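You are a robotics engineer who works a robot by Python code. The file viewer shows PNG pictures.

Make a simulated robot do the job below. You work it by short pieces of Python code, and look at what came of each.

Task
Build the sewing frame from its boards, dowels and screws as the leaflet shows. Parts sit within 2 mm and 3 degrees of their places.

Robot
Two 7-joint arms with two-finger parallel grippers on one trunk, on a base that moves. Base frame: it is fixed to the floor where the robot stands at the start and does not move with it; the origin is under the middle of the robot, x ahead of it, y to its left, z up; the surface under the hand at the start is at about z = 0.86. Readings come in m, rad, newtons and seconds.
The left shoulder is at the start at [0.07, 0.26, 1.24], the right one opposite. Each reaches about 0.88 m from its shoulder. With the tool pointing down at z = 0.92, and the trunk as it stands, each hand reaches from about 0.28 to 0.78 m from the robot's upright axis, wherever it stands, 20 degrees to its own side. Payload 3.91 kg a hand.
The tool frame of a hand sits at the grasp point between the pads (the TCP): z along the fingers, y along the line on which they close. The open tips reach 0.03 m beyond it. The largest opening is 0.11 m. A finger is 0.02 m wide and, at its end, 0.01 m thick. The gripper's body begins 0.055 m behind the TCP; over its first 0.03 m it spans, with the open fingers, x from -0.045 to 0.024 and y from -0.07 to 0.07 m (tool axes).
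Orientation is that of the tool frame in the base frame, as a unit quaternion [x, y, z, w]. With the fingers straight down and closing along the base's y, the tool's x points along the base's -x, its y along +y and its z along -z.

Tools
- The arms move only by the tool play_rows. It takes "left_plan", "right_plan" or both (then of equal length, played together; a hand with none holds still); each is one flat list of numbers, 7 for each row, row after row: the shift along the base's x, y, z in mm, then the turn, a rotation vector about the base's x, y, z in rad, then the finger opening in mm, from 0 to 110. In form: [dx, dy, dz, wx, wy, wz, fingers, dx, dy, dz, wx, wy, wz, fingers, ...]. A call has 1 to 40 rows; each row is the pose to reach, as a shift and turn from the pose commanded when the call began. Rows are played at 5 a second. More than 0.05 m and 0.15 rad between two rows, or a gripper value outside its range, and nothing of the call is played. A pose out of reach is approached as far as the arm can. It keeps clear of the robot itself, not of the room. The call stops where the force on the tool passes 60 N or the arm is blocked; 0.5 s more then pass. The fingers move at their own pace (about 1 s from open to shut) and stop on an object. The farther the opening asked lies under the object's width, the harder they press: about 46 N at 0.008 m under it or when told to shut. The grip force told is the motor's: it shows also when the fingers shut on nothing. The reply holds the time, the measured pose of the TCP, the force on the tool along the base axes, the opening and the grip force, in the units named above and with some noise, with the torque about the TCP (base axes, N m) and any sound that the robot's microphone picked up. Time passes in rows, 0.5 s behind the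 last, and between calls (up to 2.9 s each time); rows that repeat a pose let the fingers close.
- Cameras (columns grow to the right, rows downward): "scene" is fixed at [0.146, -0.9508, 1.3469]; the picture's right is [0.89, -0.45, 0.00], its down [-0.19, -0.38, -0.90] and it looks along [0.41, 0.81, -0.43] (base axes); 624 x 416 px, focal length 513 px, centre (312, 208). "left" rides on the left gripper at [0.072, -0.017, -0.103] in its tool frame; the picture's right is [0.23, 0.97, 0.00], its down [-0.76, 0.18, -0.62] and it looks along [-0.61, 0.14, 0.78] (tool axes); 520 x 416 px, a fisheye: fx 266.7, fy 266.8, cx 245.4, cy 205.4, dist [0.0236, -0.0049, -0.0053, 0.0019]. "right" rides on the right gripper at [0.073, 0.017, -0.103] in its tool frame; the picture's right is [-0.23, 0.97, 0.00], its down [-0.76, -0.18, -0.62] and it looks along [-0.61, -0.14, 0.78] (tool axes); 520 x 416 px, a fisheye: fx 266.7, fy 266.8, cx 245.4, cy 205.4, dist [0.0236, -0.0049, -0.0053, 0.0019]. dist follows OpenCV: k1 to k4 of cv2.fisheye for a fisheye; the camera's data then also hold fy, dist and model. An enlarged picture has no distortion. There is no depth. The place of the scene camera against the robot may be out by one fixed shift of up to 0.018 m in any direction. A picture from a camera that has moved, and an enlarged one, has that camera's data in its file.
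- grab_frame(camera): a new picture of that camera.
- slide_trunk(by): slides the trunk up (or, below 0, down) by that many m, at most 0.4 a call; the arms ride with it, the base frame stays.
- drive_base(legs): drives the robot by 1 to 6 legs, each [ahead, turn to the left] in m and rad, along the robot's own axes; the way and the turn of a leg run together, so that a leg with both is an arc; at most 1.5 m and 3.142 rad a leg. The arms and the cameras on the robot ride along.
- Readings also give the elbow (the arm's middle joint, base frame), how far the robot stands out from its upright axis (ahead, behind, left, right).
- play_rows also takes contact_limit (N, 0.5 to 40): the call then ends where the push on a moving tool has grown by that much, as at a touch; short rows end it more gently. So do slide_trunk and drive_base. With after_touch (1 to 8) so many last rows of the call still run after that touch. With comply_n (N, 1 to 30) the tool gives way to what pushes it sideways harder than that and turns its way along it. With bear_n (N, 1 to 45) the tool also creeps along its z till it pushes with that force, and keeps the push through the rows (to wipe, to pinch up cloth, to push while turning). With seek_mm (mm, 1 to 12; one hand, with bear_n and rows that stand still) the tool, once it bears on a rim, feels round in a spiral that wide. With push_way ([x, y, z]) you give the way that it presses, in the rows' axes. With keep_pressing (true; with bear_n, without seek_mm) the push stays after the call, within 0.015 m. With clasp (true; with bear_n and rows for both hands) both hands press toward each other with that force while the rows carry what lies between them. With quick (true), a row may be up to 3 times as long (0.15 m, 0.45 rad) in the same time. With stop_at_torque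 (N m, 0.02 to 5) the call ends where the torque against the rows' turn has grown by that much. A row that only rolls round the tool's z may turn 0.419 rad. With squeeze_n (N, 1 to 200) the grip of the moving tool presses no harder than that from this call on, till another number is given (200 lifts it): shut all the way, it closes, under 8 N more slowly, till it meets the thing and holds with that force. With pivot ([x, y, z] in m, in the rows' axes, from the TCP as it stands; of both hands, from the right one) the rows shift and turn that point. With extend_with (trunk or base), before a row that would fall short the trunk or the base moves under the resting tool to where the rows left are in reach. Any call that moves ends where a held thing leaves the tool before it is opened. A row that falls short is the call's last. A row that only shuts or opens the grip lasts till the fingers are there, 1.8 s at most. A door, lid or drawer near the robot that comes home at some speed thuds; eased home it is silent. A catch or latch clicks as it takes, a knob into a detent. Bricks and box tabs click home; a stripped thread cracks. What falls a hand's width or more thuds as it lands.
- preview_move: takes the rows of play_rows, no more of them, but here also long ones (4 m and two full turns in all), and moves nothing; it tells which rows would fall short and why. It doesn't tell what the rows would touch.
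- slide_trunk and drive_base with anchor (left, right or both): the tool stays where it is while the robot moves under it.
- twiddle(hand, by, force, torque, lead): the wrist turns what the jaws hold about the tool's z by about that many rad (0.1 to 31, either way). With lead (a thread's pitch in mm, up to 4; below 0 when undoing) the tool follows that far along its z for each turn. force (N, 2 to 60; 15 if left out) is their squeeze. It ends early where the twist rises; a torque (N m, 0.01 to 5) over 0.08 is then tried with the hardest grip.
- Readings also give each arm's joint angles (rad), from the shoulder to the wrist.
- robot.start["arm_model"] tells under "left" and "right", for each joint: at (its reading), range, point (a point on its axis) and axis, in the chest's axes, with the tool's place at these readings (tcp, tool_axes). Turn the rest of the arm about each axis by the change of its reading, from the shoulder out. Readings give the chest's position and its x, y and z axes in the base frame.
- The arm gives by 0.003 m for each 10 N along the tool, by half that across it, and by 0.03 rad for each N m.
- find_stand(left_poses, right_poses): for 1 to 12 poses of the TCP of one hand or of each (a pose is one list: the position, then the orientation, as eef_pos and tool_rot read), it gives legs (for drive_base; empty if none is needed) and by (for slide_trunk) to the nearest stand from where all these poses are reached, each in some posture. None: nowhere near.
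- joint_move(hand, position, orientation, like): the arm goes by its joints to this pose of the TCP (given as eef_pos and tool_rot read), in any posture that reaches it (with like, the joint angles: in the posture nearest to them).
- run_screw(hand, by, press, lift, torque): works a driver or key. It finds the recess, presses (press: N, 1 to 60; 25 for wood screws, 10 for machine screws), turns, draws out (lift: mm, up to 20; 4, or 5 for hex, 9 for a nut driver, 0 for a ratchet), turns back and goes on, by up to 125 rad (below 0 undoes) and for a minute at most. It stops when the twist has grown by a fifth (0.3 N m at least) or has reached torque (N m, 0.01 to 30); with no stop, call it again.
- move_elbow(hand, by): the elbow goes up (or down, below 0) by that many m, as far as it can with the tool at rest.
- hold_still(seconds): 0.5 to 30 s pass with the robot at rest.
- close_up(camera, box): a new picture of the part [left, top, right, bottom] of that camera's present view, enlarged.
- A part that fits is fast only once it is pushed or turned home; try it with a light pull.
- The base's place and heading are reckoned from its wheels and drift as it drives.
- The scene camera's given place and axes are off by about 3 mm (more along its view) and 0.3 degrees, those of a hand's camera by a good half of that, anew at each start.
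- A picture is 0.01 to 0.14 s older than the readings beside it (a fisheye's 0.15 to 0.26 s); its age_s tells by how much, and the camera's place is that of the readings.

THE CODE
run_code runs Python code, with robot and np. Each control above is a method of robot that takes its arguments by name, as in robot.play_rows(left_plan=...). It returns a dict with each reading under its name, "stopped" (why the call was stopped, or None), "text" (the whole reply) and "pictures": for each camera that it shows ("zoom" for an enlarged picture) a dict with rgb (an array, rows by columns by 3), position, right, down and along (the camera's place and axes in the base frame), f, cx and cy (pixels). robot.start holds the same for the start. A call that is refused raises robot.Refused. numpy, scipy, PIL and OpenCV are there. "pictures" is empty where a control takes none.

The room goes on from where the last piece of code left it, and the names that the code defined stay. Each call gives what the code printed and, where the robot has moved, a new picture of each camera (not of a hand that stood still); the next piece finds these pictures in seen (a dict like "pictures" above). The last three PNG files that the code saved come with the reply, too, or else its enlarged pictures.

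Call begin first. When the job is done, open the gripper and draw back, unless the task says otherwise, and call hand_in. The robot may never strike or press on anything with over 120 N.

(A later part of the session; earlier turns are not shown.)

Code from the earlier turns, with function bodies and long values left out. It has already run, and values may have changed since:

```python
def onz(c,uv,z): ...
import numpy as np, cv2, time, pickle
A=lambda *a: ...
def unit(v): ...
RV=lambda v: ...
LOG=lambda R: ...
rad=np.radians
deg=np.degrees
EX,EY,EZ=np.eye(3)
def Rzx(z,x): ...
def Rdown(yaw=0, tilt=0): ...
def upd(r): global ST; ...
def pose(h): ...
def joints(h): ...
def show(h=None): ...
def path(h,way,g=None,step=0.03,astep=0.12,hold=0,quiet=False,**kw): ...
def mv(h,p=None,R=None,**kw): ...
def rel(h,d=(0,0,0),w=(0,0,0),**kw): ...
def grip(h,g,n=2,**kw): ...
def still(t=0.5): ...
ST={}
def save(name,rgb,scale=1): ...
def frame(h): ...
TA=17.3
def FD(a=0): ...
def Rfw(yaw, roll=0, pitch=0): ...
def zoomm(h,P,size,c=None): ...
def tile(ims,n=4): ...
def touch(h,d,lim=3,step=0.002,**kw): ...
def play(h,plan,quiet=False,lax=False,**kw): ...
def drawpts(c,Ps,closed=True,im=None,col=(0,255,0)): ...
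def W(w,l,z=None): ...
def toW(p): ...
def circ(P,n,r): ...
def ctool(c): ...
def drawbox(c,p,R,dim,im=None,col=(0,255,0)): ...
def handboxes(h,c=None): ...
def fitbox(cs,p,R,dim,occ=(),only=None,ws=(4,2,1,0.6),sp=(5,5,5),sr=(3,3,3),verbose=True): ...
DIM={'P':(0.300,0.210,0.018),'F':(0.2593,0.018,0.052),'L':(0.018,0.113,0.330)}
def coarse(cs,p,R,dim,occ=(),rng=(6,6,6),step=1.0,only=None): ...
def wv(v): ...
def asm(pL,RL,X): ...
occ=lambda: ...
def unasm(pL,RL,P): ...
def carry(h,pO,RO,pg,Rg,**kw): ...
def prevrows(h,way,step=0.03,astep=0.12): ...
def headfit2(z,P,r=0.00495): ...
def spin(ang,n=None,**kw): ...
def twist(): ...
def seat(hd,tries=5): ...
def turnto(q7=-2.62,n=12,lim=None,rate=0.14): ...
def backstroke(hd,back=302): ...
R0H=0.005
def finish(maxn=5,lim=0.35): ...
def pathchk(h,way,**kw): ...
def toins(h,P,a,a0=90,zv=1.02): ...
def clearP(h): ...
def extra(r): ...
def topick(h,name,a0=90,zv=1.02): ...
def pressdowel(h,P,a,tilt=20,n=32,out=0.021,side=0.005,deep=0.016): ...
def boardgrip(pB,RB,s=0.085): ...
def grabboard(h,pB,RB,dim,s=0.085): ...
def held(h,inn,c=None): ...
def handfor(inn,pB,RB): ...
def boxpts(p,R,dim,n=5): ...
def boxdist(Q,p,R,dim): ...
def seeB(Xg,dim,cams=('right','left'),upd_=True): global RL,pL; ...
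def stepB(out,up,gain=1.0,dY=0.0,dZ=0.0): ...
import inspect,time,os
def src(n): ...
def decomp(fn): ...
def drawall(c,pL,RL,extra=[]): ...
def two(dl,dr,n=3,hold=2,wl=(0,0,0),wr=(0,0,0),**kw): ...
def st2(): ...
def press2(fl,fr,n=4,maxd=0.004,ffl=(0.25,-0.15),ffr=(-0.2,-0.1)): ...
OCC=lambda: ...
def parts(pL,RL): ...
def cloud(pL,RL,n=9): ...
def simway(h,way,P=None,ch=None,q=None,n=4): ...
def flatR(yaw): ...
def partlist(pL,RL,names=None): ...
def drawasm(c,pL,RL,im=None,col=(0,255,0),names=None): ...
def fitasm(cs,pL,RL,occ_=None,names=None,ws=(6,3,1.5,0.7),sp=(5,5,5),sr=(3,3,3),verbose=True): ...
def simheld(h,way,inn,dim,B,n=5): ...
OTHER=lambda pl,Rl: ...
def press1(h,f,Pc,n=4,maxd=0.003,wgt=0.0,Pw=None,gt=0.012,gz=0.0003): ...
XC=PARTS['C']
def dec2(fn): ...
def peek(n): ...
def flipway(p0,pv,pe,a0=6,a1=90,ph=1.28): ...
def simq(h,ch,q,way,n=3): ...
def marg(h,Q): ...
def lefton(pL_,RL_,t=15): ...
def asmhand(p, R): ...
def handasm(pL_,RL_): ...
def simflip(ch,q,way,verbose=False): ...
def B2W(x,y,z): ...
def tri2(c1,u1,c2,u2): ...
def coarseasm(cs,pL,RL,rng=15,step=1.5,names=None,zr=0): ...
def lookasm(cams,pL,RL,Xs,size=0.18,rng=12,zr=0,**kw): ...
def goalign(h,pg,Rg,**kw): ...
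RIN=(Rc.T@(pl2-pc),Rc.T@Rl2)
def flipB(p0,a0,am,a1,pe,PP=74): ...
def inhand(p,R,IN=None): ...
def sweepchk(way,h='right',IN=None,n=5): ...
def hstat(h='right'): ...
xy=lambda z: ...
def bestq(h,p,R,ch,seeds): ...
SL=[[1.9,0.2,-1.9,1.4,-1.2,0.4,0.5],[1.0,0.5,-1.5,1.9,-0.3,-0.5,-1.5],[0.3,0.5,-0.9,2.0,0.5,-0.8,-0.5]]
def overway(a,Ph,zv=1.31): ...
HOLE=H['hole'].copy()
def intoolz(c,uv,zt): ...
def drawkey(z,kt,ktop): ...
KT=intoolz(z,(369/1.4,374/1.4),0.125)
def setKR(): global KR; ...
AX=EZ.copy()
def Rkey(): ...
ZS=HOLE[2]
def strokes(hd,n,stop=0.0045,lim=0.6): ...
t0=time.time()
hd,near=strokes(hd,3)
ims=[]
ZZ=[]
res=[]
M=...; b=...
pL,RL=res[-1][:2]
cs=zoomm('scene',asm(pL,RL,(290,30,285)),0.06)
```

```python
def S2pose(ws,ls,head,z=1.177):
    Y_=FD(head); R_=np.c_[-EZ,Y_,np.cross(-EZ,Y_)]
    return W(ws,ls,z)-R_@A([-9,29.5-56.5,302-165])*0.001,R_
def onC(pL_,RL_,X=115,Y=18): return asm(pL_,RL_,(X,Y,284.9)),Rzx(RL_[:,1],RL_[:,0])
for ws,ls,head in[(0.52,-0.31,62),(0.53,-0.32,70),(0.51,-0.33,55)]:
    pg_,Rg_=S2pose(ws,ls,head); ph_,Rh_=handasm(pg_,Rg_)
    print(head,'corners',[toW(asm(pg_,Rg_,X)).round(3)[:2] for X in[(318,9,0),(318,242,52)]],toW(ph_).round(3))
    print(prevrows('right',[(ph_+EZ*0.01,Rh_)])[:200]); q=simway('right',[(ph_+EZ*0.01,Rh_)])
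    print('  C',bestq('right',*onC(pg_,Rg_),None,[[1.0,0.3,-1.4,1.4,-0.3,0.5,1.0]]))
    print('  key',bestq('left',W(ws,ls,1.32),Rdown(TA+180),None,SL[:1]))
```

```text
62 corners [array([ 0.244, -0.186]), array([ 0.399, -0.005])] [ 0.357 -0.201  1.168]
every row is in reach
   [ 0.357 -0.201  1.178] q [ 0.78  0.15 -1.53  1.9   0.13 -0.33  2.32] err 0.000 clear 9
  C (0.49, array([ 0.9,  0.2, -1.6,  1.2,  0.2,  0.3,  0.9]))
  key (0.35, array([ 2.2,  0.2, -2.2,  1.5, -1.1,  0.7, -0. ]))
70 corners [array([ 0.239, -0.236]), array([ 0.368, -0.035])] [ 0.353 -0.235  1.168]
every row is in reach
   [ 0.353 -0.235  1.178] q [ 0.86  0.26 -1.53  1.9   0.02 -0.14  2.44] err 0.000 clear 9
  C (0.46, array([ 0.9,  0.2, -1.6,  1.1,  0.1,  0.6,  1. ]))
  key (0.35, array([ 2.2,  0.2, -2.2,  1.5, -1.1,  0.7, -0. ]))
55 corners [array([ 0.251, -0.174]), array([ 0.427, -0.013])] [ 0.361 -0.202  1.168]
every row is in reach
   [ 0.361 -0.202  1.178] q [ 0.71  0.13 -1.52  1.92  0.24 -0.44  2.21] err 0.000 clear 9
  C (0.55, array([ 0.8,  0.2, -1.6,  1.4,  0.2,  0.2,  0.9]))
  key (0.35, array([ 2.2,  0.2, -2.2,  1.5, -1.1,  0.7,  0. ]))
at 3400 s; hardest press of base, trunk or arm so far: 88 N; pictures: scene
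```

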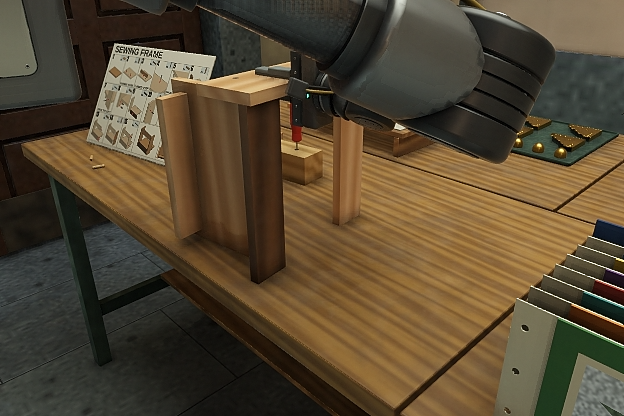

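```python
rel('left',(0,0,0.04),quiet=True)
pc,Rc=ctool(frame('right')); pr,Rr=held('right',RIN); print(wv(pr-pL)*1000,deg(LOG(Rr@RL.T)))
rel('right',(0,0,0.02),step=0.003,hold=2); hstat()
pl,Rl=held('right',RIN); pg_,Rg_=S2pose(0.525,-0.325,60,1.177+0.016)
pl,Rl=carry('right',pl,Rl,pg_,Rg_,step=0.01,astep=0.04,hold=2); print(toW(pl),wv(Rl[:,0]))
r=touch('right',(0,0,-0.03),5,step=0.001); print(r['stopped']); 
for i in range(3):
    still(0.5); Fz=ST['right_mean force'][2]; print(Fz)
    if Fz>-4: break
    rel('right',(0,0,Fz*0.00015),step=0.001,hold=1)
pL,RL=held('right',RIN)
grip('right',40,3,quiet=True); still(0.6); st2(); print(toW(pL),wv(RL[:,1]))
```

```text
[-2.4254  3.2116  2.0717] [-0.0284 -0.3884  1.5391]
  gap 0.0178 gf 46.2 F tool [  0.1 -19.2   0.2] T tool [0.81 0.02 0.1 ] q [ 1.12  0.36 -1.56  1.61 -0.25  0.68  2.58]
[ 0.4194 -0.2333  1.1834] [-0.0008  0.0013 -1.    ]
stopped in row 19 (right hand): the force on the tool changed by as much as was asked; the commanded pose now lies on the row's line, as far along as the tool got
-12.34
-8.15
0.06
   l [ 0.5768 -0.3198  1.3781] F [-0.  -0.3 -1. ] T [-0.01 -0.02  0.  ]   r [ 0.3657 -0.2095  1.1666] F [ 0.2 -0.2 -0.3] T [-0.02  0.05  0.  ]
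[ 0.4174 -0.2331  1.1668] [ 0.4963  0.8682 -0.0006]
at 3420 s; hardest press of base, trunk or arm so far: 88 N; pictures: scene, right, left
```

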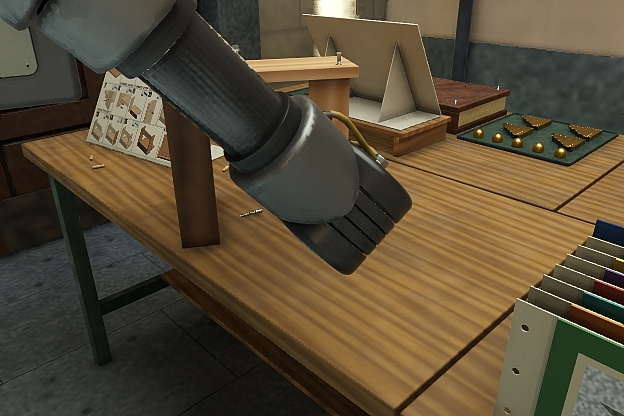

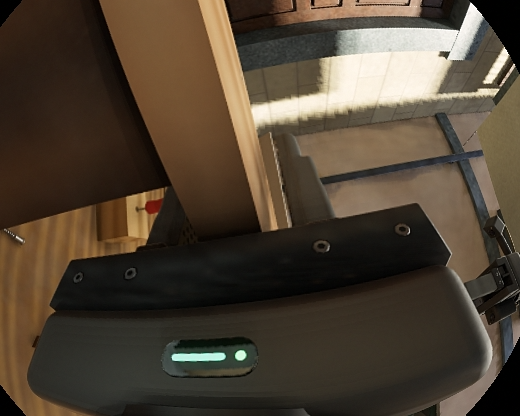

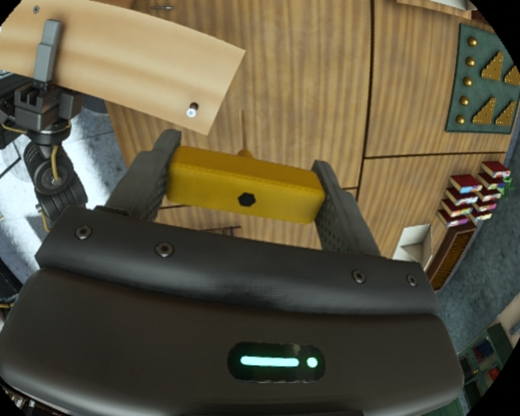

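```python
p,R=pose('right'); pC_,RC_=onC(pL,RL,100,18)
way=[(p-RL[:,1]*0.11,R),(asm(pL,RL,(50,-70,190)),Rfw(60,135,0)),(pC_-RL[:,1]*0.085,RC_)]
t=prevrows('right',way+[(pC_,RC_)]); print(t); simway('right',way+[(pC_,RC_)],cloud(pL,RL))
assert t.startswith('every')
r=path('right',way[:1],step=0.01,contact_limit=5); assert not r['stopped']
path('right',way[1:],g=96,hold=1); still(0.6)
def seeC(pL,RL,pb=None,Rb=None,rng=0):
    c=frame('right'); z1=zoomm('right',asm(pL,RL,(20,20,285)),0.065,c); z2=zoomm('right',asm(pL,RL,(20,40,220)),0.14,c); o=occ()
    if pb is None: pb,Rb=asm(pL,RL,XC),RL
    if rng: 
        pn=coarse([z1,z2],pL,RL,DIM['L'],o+[(pb,Rb,A(DIM['C'])+0.004)],rng=(rng,rng,3),step=1.0); pb=pb+pn-pL; pL=pn
    pL,RL=fitasm([z1,z2],pL,RL,occ_=o,names=['L','P','D'],ws=(3,1.5,0.7),sr=(0.3,0.3,2),verbose=False)
    pb,Rb=fitbox([z1,z2],pb,Rb,DIM['C'],o,ws=(3,1.5,0.7),sp=(2,2,2),sr=(0.3,0.3,4),verbose=False)
    e=[unasm(pL,RL,pb+Rb@A([-0.15,0,s*0.017])) for s in(-1,1)]
    print('  C dowel end',e[0].round(2),'screw end',e[1].round(2),'turn',deg(LOG(RL.T@Rb)).round(2))
    save('a.png',tile([drawbox(z,pb,Rb,DIM['C'],drawasm(z,pL,RL,names=['L','P','D']),(255,0,0)) for z in(z1,z2)],2),1.4)
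    return pL,RL,pb,Rb
dq=RV(EZ*rad(-3.8)); pd=asm(pL,RL,(168,29.5,267.5))
pR,RR,pb,Rb=seeC(pL,RL,pd+dq@(asm(pL,RL,XC)-pd),dq@RL,rng=6)
```

```text
every row is in reach
   [ 0.311 -0.305  1.167] q [ 0.69  0.45 -1.54  2.15  0.19 -0.3   2.23] err 0.000 clear 0.063
   [ 0.376 -0.355  1.126] q [ 0.81  0.51 -1.59  1.91  0.19 -0.01  1.61] err 0.000 clear 0.147
   [ 0.46  -0.4    1.076] q [ 0.91  0.44 -1.68  1.5   0.28  0.3   0.99] err 0.000 clear 0.159
   [ 0.502 -0.326  1.076] q [ 0.92  0.22 -1.66  1.3   0.25  0.28  1.01] err 0.000 clear 0.088
  coarse [ 0. -5. -2.] 2.15
  C dowel end [ 15.48  31.7  269.47] screw end [ 15.24  29.24 303.38] turn [ 4.15 -0.39 -0.67]
at 3429 s; hardest press of base, trunk or arm so far: 88 N; pictures: scene, right, a.png
```

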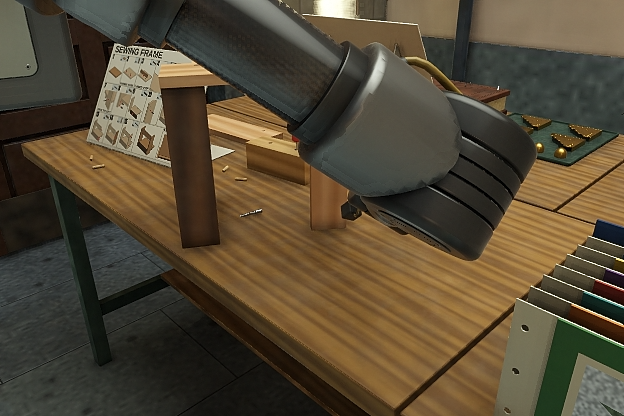

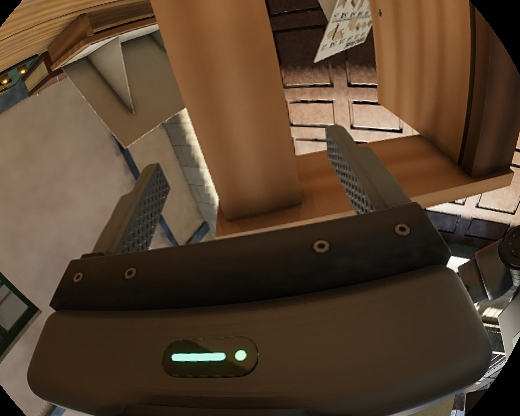

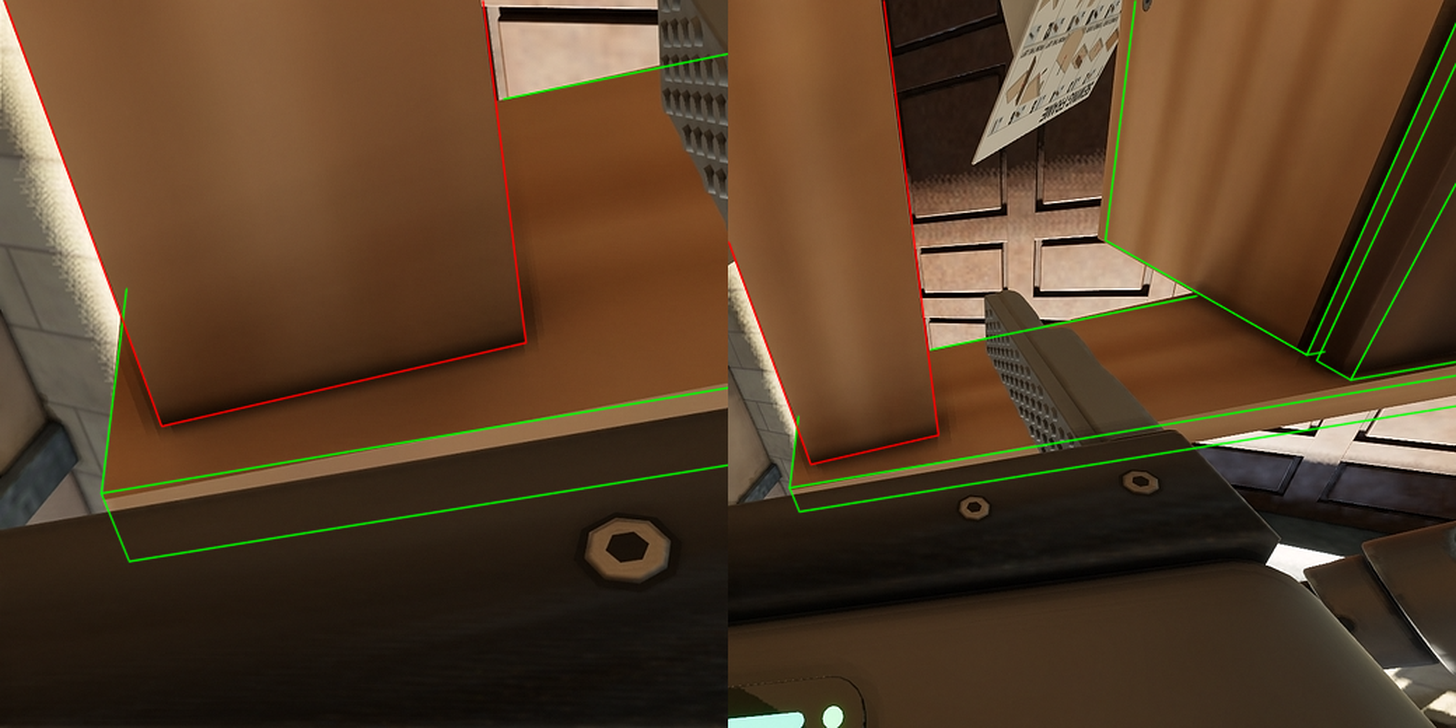

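```python
Yc=Rb[:,1].copy(); Yc[2]=0; Yc=unit(Yc); Rg=Rzx(Yc,-EZ); pg=pb+Rb@A([-0.068,-0.0114,0])
goalign('right',pg-Yc*0.07,Rg,hold=1); still(0.5)
r=goalign('right',pg,Rg,step=0.006,contact_limit=5,hold=1); print(r['stopped']); still(0.6)
c=frame('right'); pb,Rb=fitbox([c],pb,Rb,DIM['C'],occ(),ws=(3,1.5,0.7),sp=(2,2,0.5),sr=(0.3,0.3,0.5)); pc,Rc=ctool(c); e=Rc.T@(pb-pc); print(e)
rel('right',Rc[:,1]*e[1],hold=1,quiet=True)
grip('right',76,2,quiet=True); grip('right',0,3,squeeze_n=200,quiet=True); still(0.6); st2(); print(ST['right_finger_gap'])
Rk=Rdown(TA-8)@KR; HOLE=asm(pL,RL,(0,29.5,302)); mv('left',HOLE+EZ*0.05-Rk@KT,Rk,hold=1); still(0.6)
z=zoomm('left',HOLE+EZ*0.008,0.025); save('a.png',z['rgb'],1.2); show('left')
```

```text
None
  fit shift [ 1.7 -1.6 -0. ] turn [-0.11 -0.05 -0.  ] 0-1-1:28/30 0-1+1:34/37
[0.0676 0.0007 0.0107]
   l [ 0.5769 -0.3216  1.3772] F [ 0.3  0.  -0.6] T [ 0.02  0.03 -0.02]   r [ 0.5007 -0.3307  1.0747] F [-0.7  0.1  0.6] T [ 0.    0.01 -0.01]
0.0699
left p [ 0.5875 -0.1369  1.3518] z [-0.026  0.026 -0.999] x [-0.986 -0.164  0.022] F [1.0, 0.5, -0.9] T [-0.02, 0.01, -0.02] gap 0.0755 gf 46.0 q [ 2.21  0.13 -2.09  1.37 -1.34  0.71  2.83]
at 3441 s; hardest press of base, trunk or arm so far: 88 N; pictures: scene, right, left, a.png
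```

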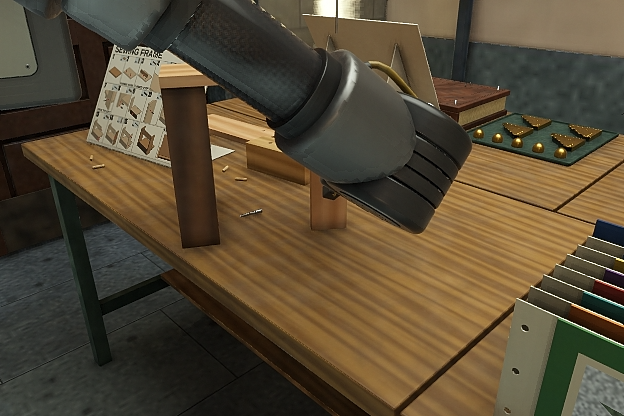

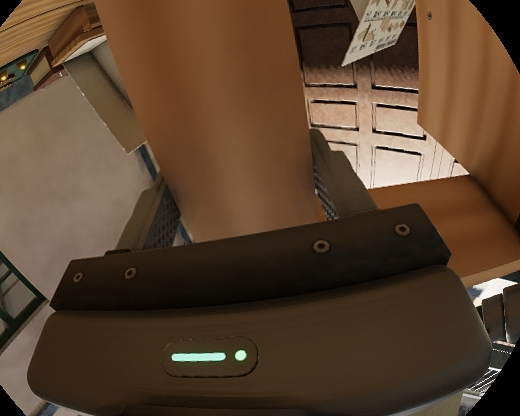

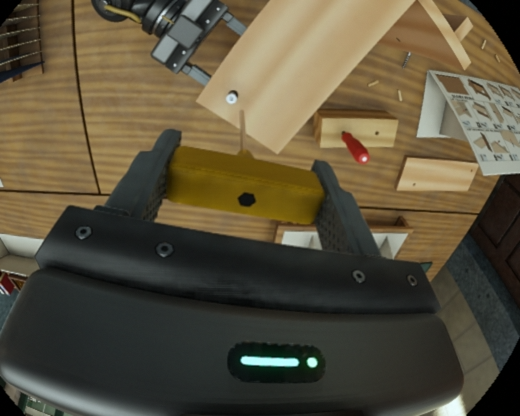

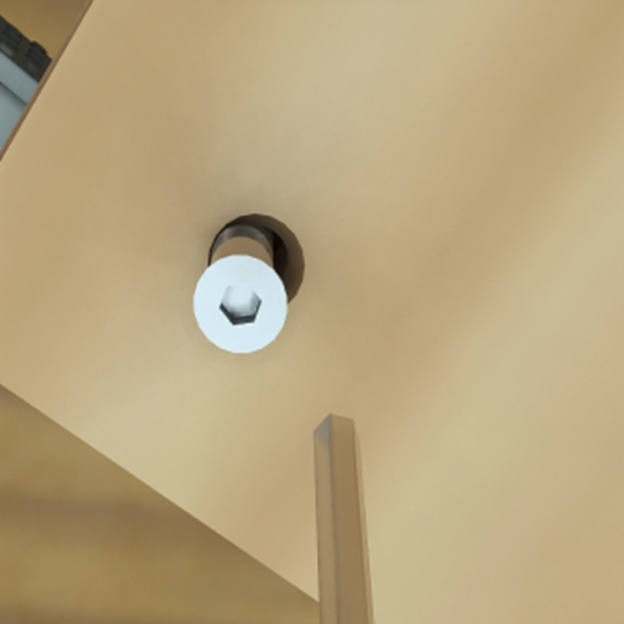

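```python
hd=onz(z,(240/1.2,304/1.2),ZS+0.0188); Rk=Rdown(TA-30)@KR
mv('left',hd+EZ*0.012-Rk@KT,Rk,step=0.01,hold=1); still(0.6); print(joints('left').round(2))
PL2=(pL.copy(),RL.copy())
def offY(hd,first=False):
    global PL2
    c=frame('left'); z=zoomm('left',hd,0.022,c); zw=zoomm('left',asm(*PL2,(0,56,270)),0.09,c); pl,Rl=PL2; o=handboxes('left',c)
    if first: pl=coarse([zw],pl,Rl,DIM['L'],o,rng=(10,10,0),step=1.0)
    pl,Rl=fitbox([zw],pl,Rl,DIM['L'],o,ws=(3,1.5,0.7),sp=(5,5,0.5),sr=(0.1,0.1,2),verbose=False); PL2=(pl,Rl)
    hp,r,s=headfit2(z,hd); h3=z['position']+(hp-z['position'])*R0H/r
    o_=unasm(pl,Rl,z['position']); h_=unasm(pl,Rl,h3); hz=o_+(h_-o_)*(301.8-o_[2])/(h_[2]-o_[2])
    print('  head in L',hz.round(2),'by size',h_.round(1),'score %.2f'%s)
    save('a.png',tile([drawpts(z,circ(asm(pl,Rl,(0,29.5,301.8)),EZ,0.0054),im=drawpts(z,circ(hp,EZ,r)),col=(255,0,0)),drawbox(zw,pl,Rl,DIM['L'])],2),1.3)
    return hz[1]-29.5,h3,-hz[0]
def yawC(dg):
    p=pose('right')[0]; pv=p+pose('right')[1]@A([0,0,0.0107]); pv=pv-PL2[1][:,2]*0.017
    n=max(2,int(abs(dg)/0.35)); plan=[]
    for i in range(1,n+3): plan+=[0,0,0,0,0,float(rad(dg)*min(1,i/n)),0]
    play('right',plan,pivot=[float(x) for x in pv-p]); still(0.6); print('  right F',wv(A(ST['right_mean force'])).round(1),'Tz',ST['right_wrist_torque'][2])
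dy,hd,out_=offY(hd,True)
yawC(2.0); dy,hd,out_=offY(hd)
yawC(2.0); dy,hd,out_=offY(hd)
```

```text
[ 2.21  0.12 -2.14  1.43 -1.24  0.69  2.54]
  coarse [-2. -8.  0.] 2.15
  head in L [-19.14  27.29 301.8 ] by size [-20.3  27.2 301.4] score 0.80
  right F [-2.5 -0.4 -0.2] Tz -0.1
  head in L [-19.42  28.51 301.8 ] by size [-20.4  28.4 301.5] score 0.81
  right F [-1.3  1.   0.6] Tz -0.1
  head in L [-19.56  29.53 301.8 ] by size [-20.3  29.5 301.6] score 0.79
at 3447 s; hardest press of base, trunk or arm so far: 88 N; pictures: scene, right, left, a.png
```

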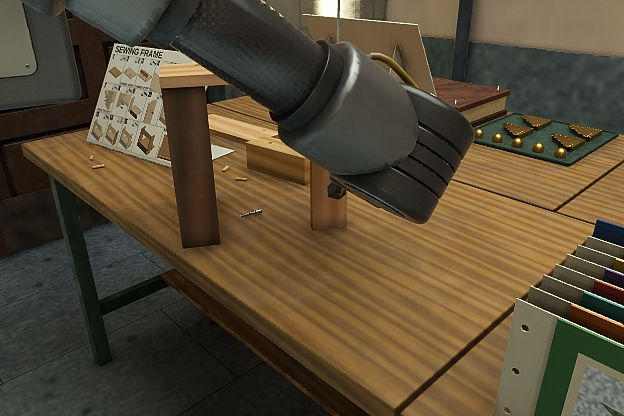

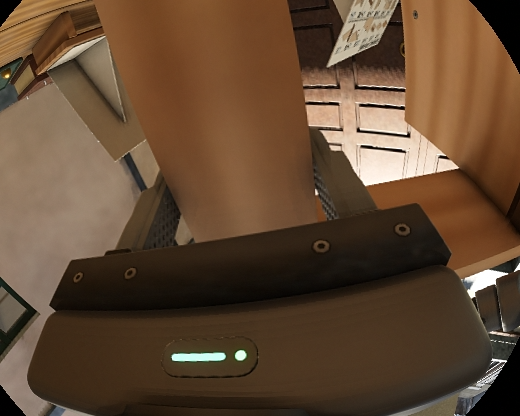

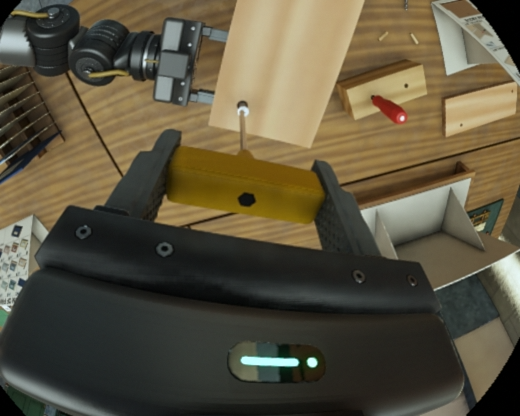

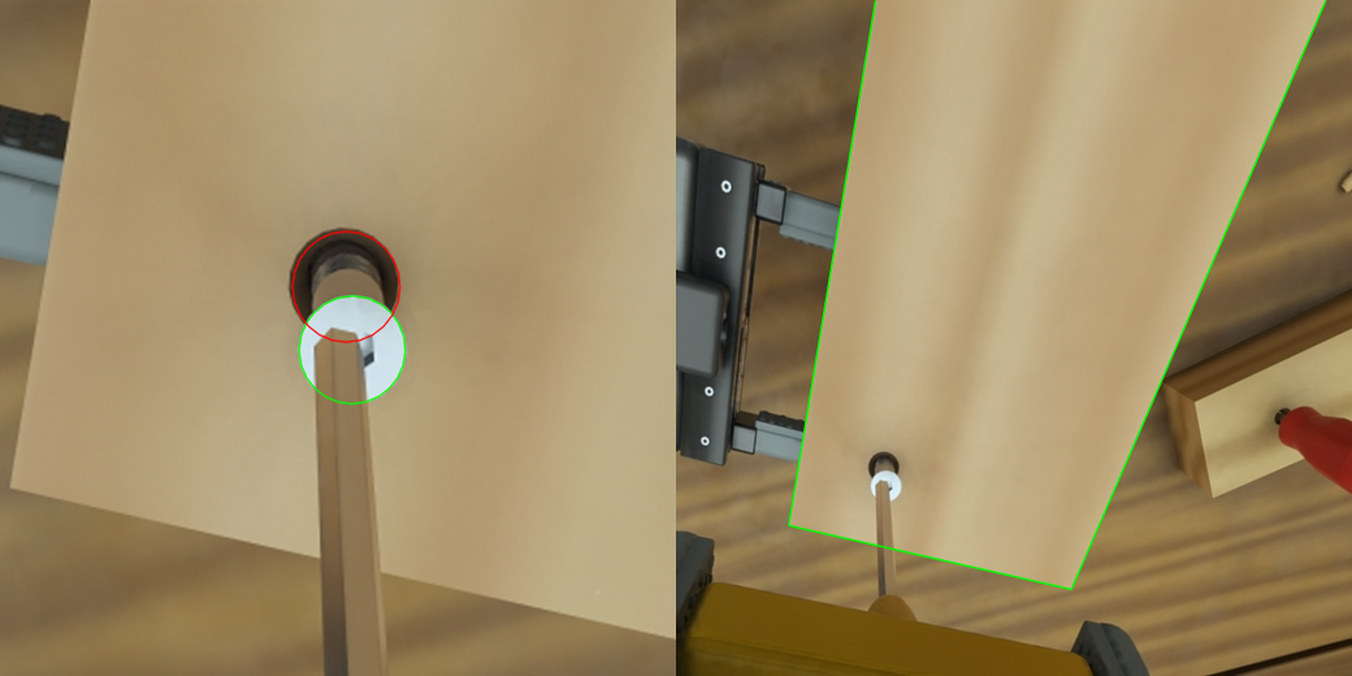

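```python
def ryaw(): 
    R=ctool(frame('right'))[1]; return deg(np.arctan2(R[:,2]@FD(90),R[:,2]@FD(0)))
def strokes(hd,n,stop=4.5,lim=0.6,first=False):
    for k in range(n):
        if not(first and k==0): hd=backstroke(hd)
        q=joints('left')
        if q[6]<2.1: spin(rad(60))
        still(0.5); dy,hd,out_=offY(hd)
        if abs(dy)>0.45: yawC(-dy/34*57.3); dy,hd,out_=offY(hd)
        y0=ryaw(); hd=seat(hd)
        if out_<stop: return hd,True
        r=turnto(q7=-2.75,lim=lim); print('  C yaw under load %.2f'%(ryaw()-y0),'right F',ST['right_force'])
        Fr=A(ST['right_force']); 
        if r['stopped'] or twist()>1.3 or np.linalg.norm(Fr)>20 or joints('left')[1]<-0.15: print('check',Fr); return hd,False
    return hd,False
hd,near=strokes(hd,3,first=True); st2()
```

```text
head in L [-19.59  29.54 301.8 ] by size [-20.3  29.5 301.6] score 0.79
  aim 4 (-0.5 0.1 g3.7 r4.998)
  seat [-0.6, (1.1, -0.01), (0.5, 0.44)]
  turned 4.68 sank 4.1 twist 0.53 qL [ 2.36 -0.   -2.58  1.53 -0.6   0.85 -2.48] qR [0.23 1.01] 
  C yaw under load -0.63 right F [0.5, 0.8, -0.5]
  head in L [-17.22  29.53 301.8 ] by size [-18.4  29.4 301.4] score 0.77
  aim 4 (0.2 0.3 g3.9 r4.967)
  seat [1.8, (1.9, 0.58)]
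  turned 4.77 sank 1.5 twist 0.61 qL [ 2.36  0.   -2.57  1.53 -0.6   0.85 -2.46] qR [0.23 1.01] 
  C yaw under load -0.72 right F [-0.1, 0.4, 0.2]
  head in L [-14.56  29.5  301.8 ] by size [-15.7  29.4 301.5] score 0.81
  aim 2 (-0.1 0.2 g4.7 r5.010)
  seat [3.2, (2.4, 0.6)]
  turned 4.78 sank 2.3 twist 0.67 qL [ 2.35  0.01 -2.57  1.54 -0.6   0.83 -2.45] qR [0.23 1.01] 
  C yaw under load -1.01 right F [1.6, 0.3, 0.3]
   l [ 0.5214 -0.3325  1.3104] F [-1.  -0.9  8.8] T [-0.24  0.    0.67]   r [ 0.5044 -0.3304  1.0747] F [1.7 0.3 0.4] T [-0.16  0.18 -0.67]
at 3519 s; hardest press of base, trunk or arm so far: 88 N; pictures: scene, right, left, a.png, kv.png
```

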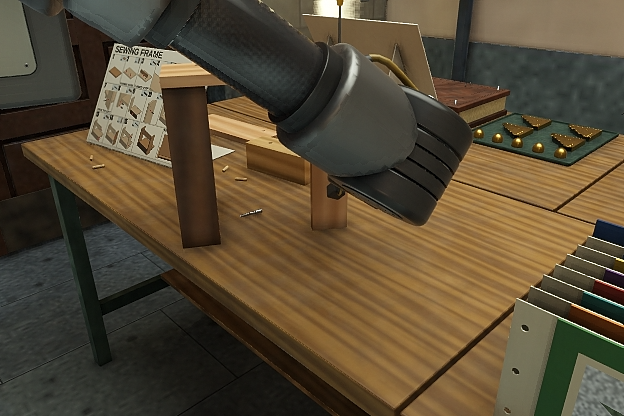

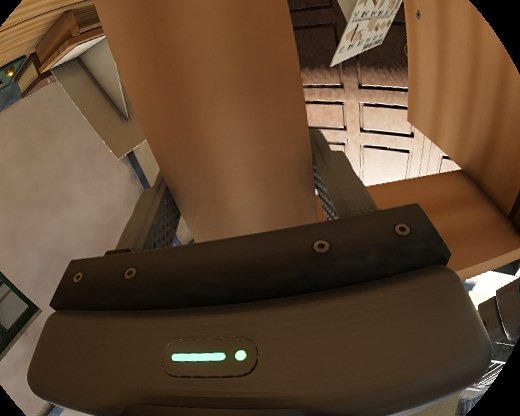

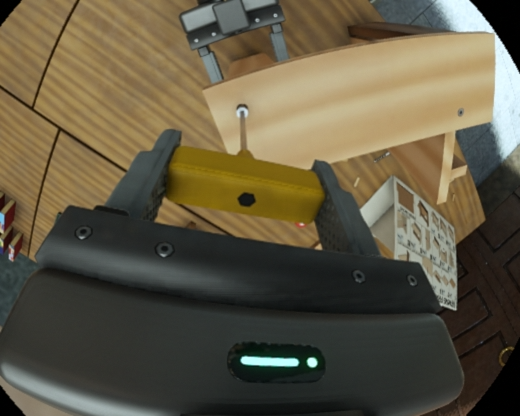

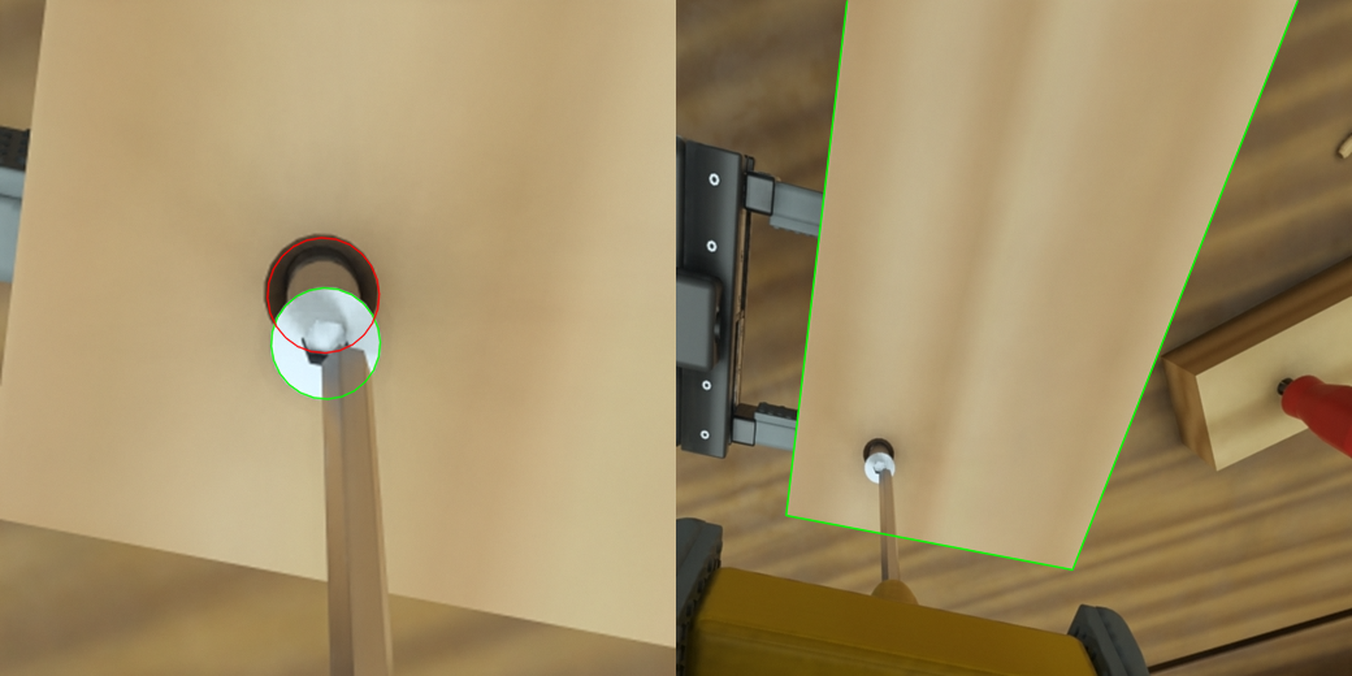

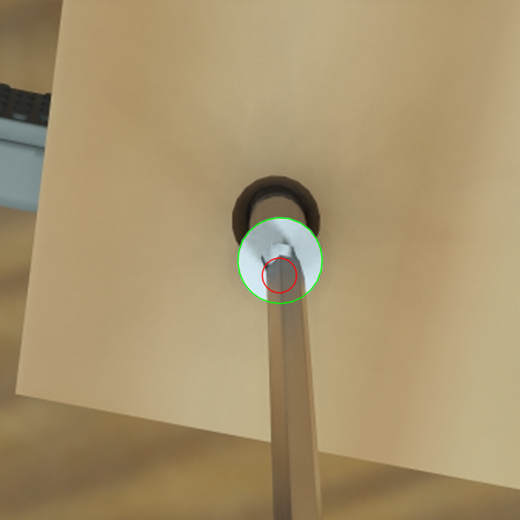

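```python
hd,near=strokes(hd,4,stop=3.8); st2()
```

```text
head in L [-12.14  29.36 301.8 ] by size [-13.5  29.3 301.4] score 0.78
  aim 3 (0.2 0.3 g4.2 r5.017)
  seat [1.8, (2.1, 0.62)]
  turned 4.80 sank 2.2 twist 0.78 qL [ 2.35  0.01 -2.57  1.54 -0.6   0.83 -2.46] qR [0.23 1.01] 
  C yaw under load -0.95 right F [1.0, 1.4, 0.0]
  head in L [ -9.78  29.31 301.8 ] by size [-10.7  29.2 301.5] score 0.83
  aim 7 (0.3 0.0 g4.0 r4.991)
  seat [1.3, (1.4, 0.79)]
  turned 4.81 sank 3.1 twist 0.85 qL [ 2.34  0.   -2.57  1.55 -0.6   0.82 -2.46] qR [0.23 1.01] 
  C yaw under load -0.92 right F [2.5, 1.5, -0.7]
  head in L [ -7.15  29.28 301.8 ] by size [ -8.5  29.2 301.4] score 0.80
  aim 2 (-0.0 -0.0 g4.4 r4.972)
  seat [3.5, (2.5, 0.83)]
  turned 4.80 sank 3.0 twist 0.96 qL [ 2.34  0.01 -2.57  1.55 -0.59  0.81 -2.46] qR [0.23 1.01] 
  C yaw under load -1.09 right F [0.0, 0.4, 0.0]
  head in L [ -4.66  29.27 301.8 ] by size [ -6.1  29.1 301.3] score 0.78
  aim 2 (0.2 -0.2 g4.3 r4.997)
  seat [-0.3, (-0.2, -0.02), (-0.6, 0.0), (0.1, 0.02), (0.0, 0.02), (-1.0, 0.0), (2.8, 0.93)]
  turned 4.00 sank 1.9 twist 1.01 qL [ 2.33 -0.   -2.57  1.53 -0.6   0.82 -2.56] qR [0.23 1.01] 
  C yaw under load -0.96 right F [1.9, 1.0, -0.9]
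   l [ 0.5228 -0.3348  1.3005] F [-1.  -2.2  9.7] T [-0.15 -0.09  1.01]   r [ 0.5034 -0.3319  1.0754] F [1.7 1.4 0.4] T [ 0.07 -0.02 -0.67]
at 3630 s; hardest press of base, trunk or arm so far: 88 N; pictures: scene, left, a.png, kv.png
```

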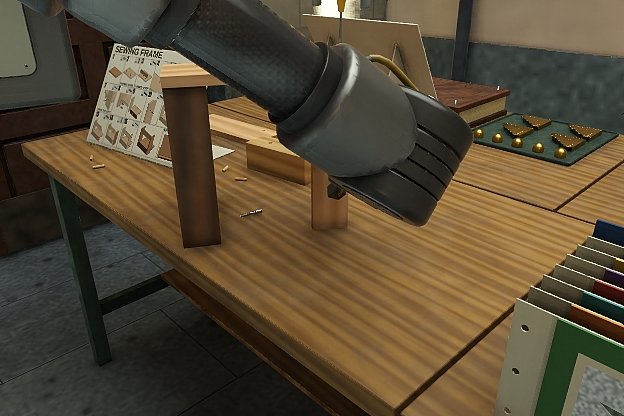

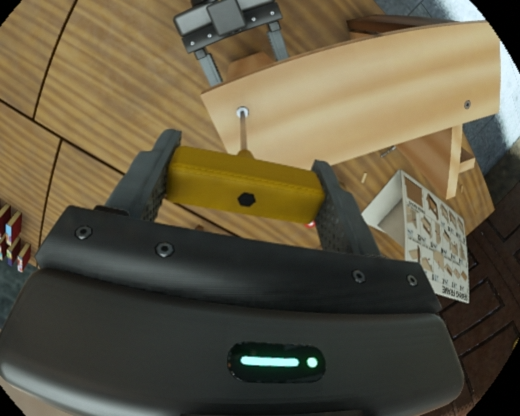

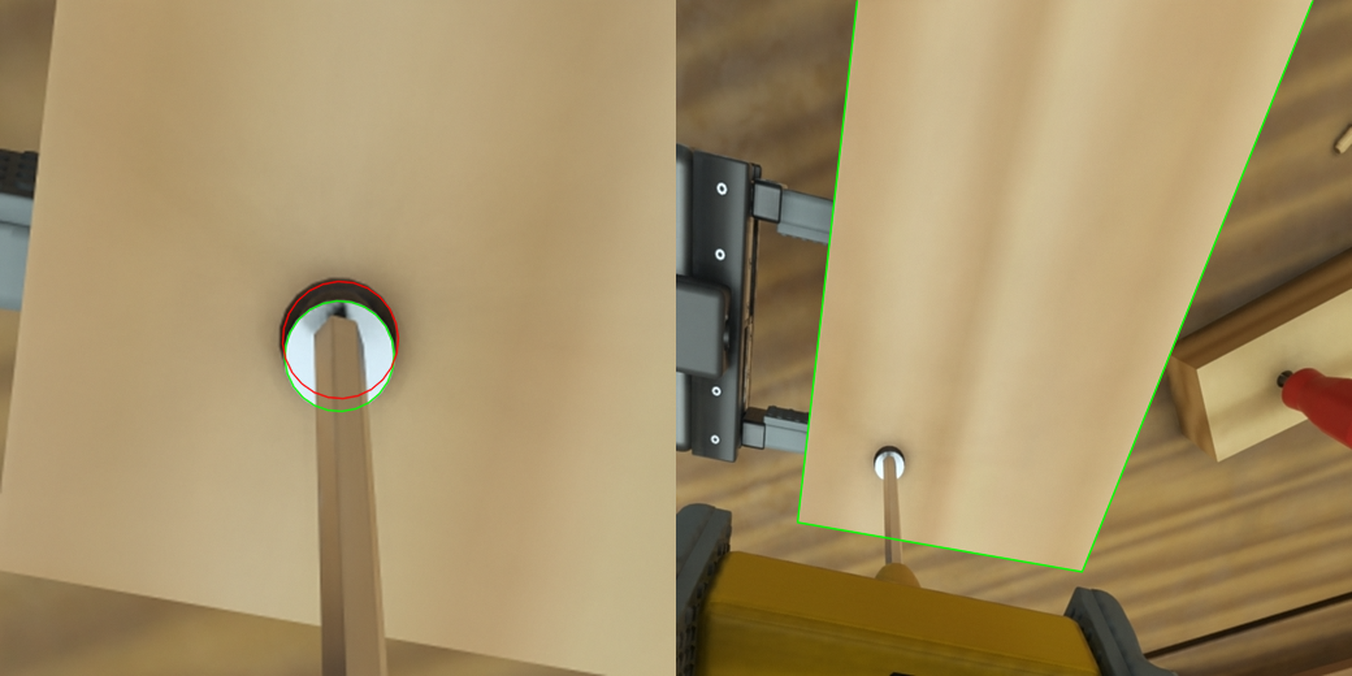

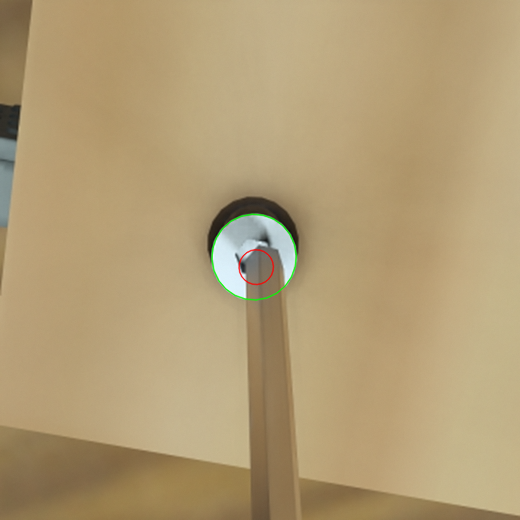

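```python
hd=backstroke(hd); still(0.5); dy,hd,out_=offY(hd); Y0=ryaw()-dy/34*57.3; print('square at yaw',Y0)
yawC(1.0-dy/34*57.3); dy,hd,out_=offY(hd)
hd=seat(hd)
r=turnto(q7=max(-2.75,joints('left')[6]-(out_-1.2)/3*6.28),lim=0.45,rate=0.1); print('C yaw',ryaw()-Y0)
if not r['stopped'] and joints('left')[6]>-2.2:
    r=finish(); print('C yaw',ryaw()-Y0)
st2()
```

```text
head in L [ -2.53  29.33 301.8 ] by size [ -3.9  29.3 301.4] score 0.80
square at yaw 59.7783427769625
  right F [ 0.6 -1.3  1.7] Tz -0.22
  head in L [ -2.63  29.7  301.8 ] by size [ -3.8  29.6 301.4] score 0.82
  aim 7 (-0.5 0.1 g3.3 r5.014)
  seat [0.7, (-0.4, 0.02), (0.8, 0.02), (-0.3, -0.01), (2.5, -0.24), (4.6, -0.05), (2.8, 0.99)]
  turned 2.79 sank 1.1 twist 1.10 qL [ 2.33  0.02 -2.57  1.54 -0.57  0.81 -1.46] qR [0.23 1.01] 
C yaw -1.143786765997298
  turned 0.80 sank 1.4 twist 0.99 qL [ 2.33  0.01 -2.57  1.53 -0.59  0.82 -2.26] qR [0.23 1.01] 
  turned 0.43 sank 0.2 twist 1.08 qL [ 2.33  0.   -2.57  1.53 -0.6   0.82 -2.7 ] qR [0.23 1.01] 
C yaw -0.7472608163328118
   l [ 0.5233 -0.3329  1.2985] F [-1.5 -1.  11.1] T [-0.06  0.17  1.08]   r [ 0.5043 -0.332   1.0751] F [ 2.  -0.4  0. ] T [ 0.04  0.02 -0.89]
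at 3683 s; hardest press of base, trunk or arm so far: 88 N; pictures: scene, right, left, a.png, kv.png
```

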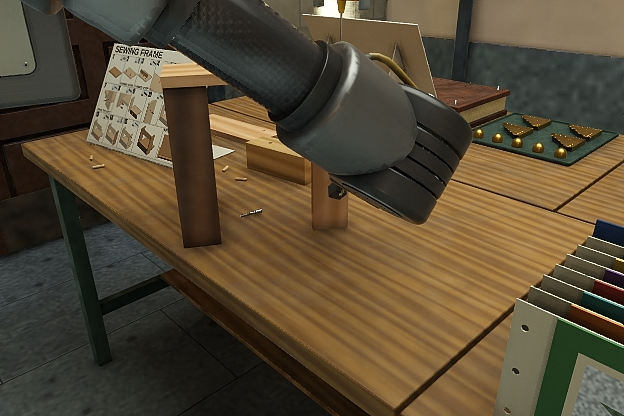

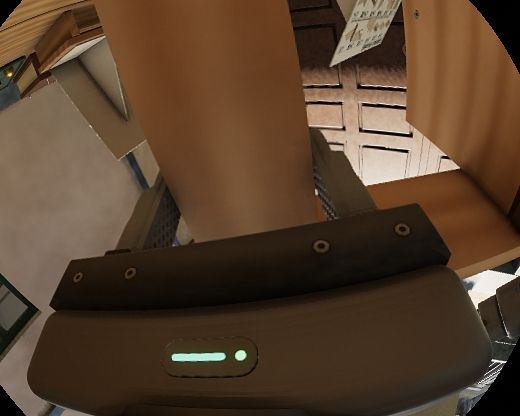

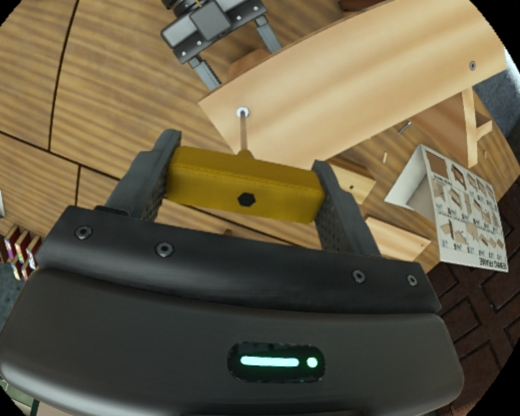

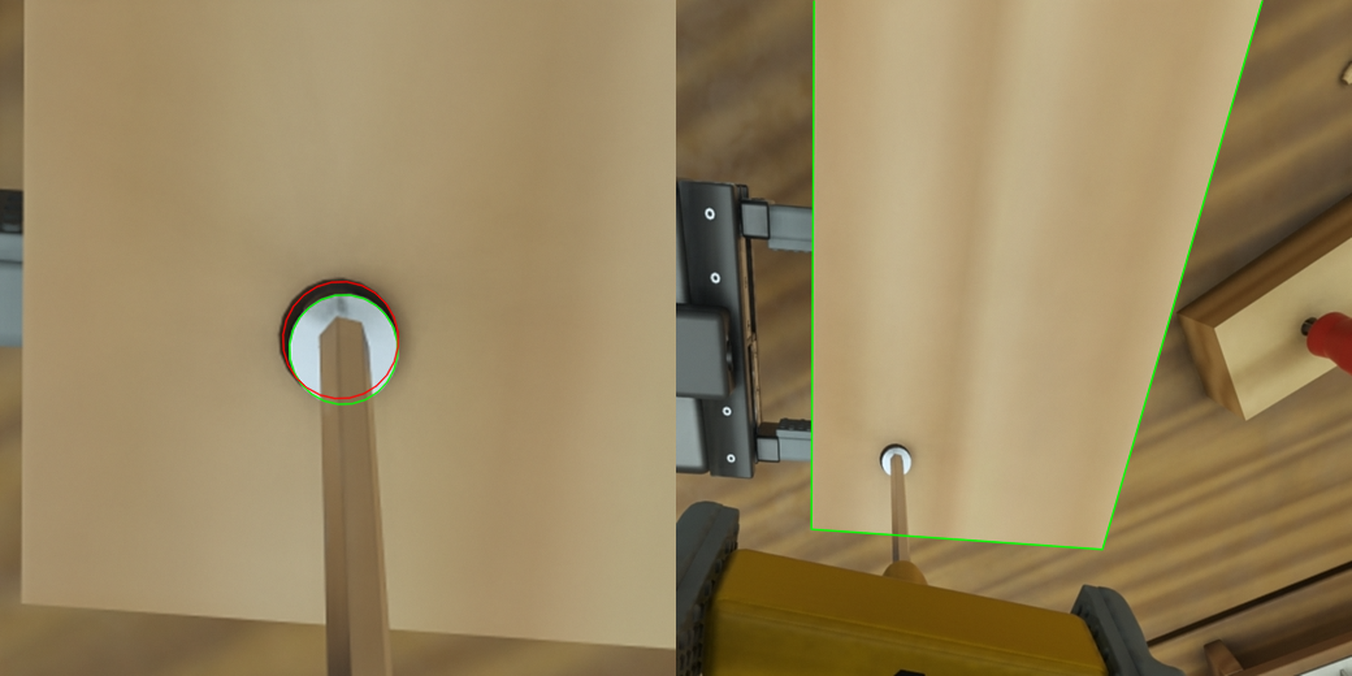

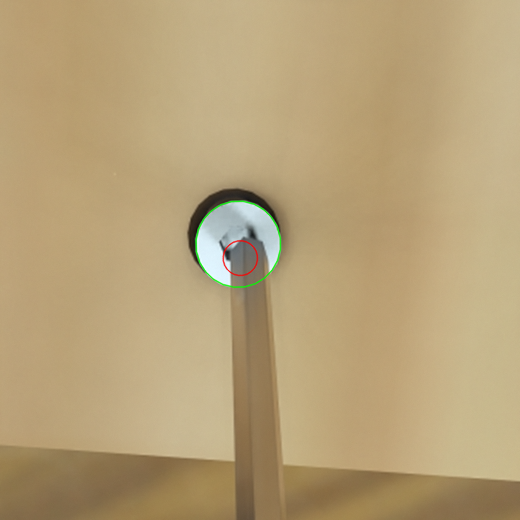

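```python
hd=backstroke(hd); still(0.5); dy,hd,out_=offY(hd); Y0=ryaw()-(dy+0.2)/34*57.3; print('square at yaw',Y0)
hd=seat(hd)
r=turnto(q7=joints('left')[6]-0.3,lim=0.8,rate=0.025); e=ryaw()-Y0; print('C yaw',e)
if abs(e)>0.25: yawC(-e); print('C yaw',ryaw()-Y0)
if not r['stopped']:
    r=finish(); print('C yaw',ryaw()-Y0)
st2()
```

```text
head in L [ -0.54  29.42 301.8 ] by size [ -1.4  29.4 301.5] score 0.82
square at yaw 59.67453560159248
  aim 3 (-0.1 0.0 g3.8 r4.993)
  seat [-1.4, (-1.3, -0.01), (-0.6, 0.05), (-0.6, 0.02), (0.1, -0.36), (1.9, -0.03), (1.1, 1.08)]
  turned 0.26 sank 0.2 twist 1.05 qL [ 2.22  0.14 -2.25  1.54 -1.01  0.62  0.94] qR [0.23 1.01] 
C yaw -0.7670137776689856
  right F [1.8 0.4 0.3] Tz -0.37
C yaw -0.6467683557342028
  turned 0.75 sank 1.3 twist 1.02 qL [ 2.26  0.13 -2.35  1.56 -0.86  0.67  0.18] qR [0.23 1.01] 
  [left] stopped in row 9 (left hand): the torque grew by the amount asked; the commanded pose is now the measured one
  turned 0.16 sank 0.6 twist 0.35 qL [ 2.26  0.12 -2.37  1.55 -0.83  0.69  0.02] qR [0.23 1.01] stopped in row 9 (left hand): the torque grew by the amount asked; the commanded pose is now the measured one
C yaw -0.3827868242377477
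   l [ 0.5258 -0.3326  1.2979] F [-1.1 -1.3 11.3] T [-0.09  0.13  0.35]   r [ 0.506  -0.3332  1.0744] F [ 1.9  0.2 -0. ] T [ 0.    0.01 -0.04]
at 3724 s; hardest press of base, trunk or arm so far: 88 N; pictures: scene, right, left, a.png, kv.png
```

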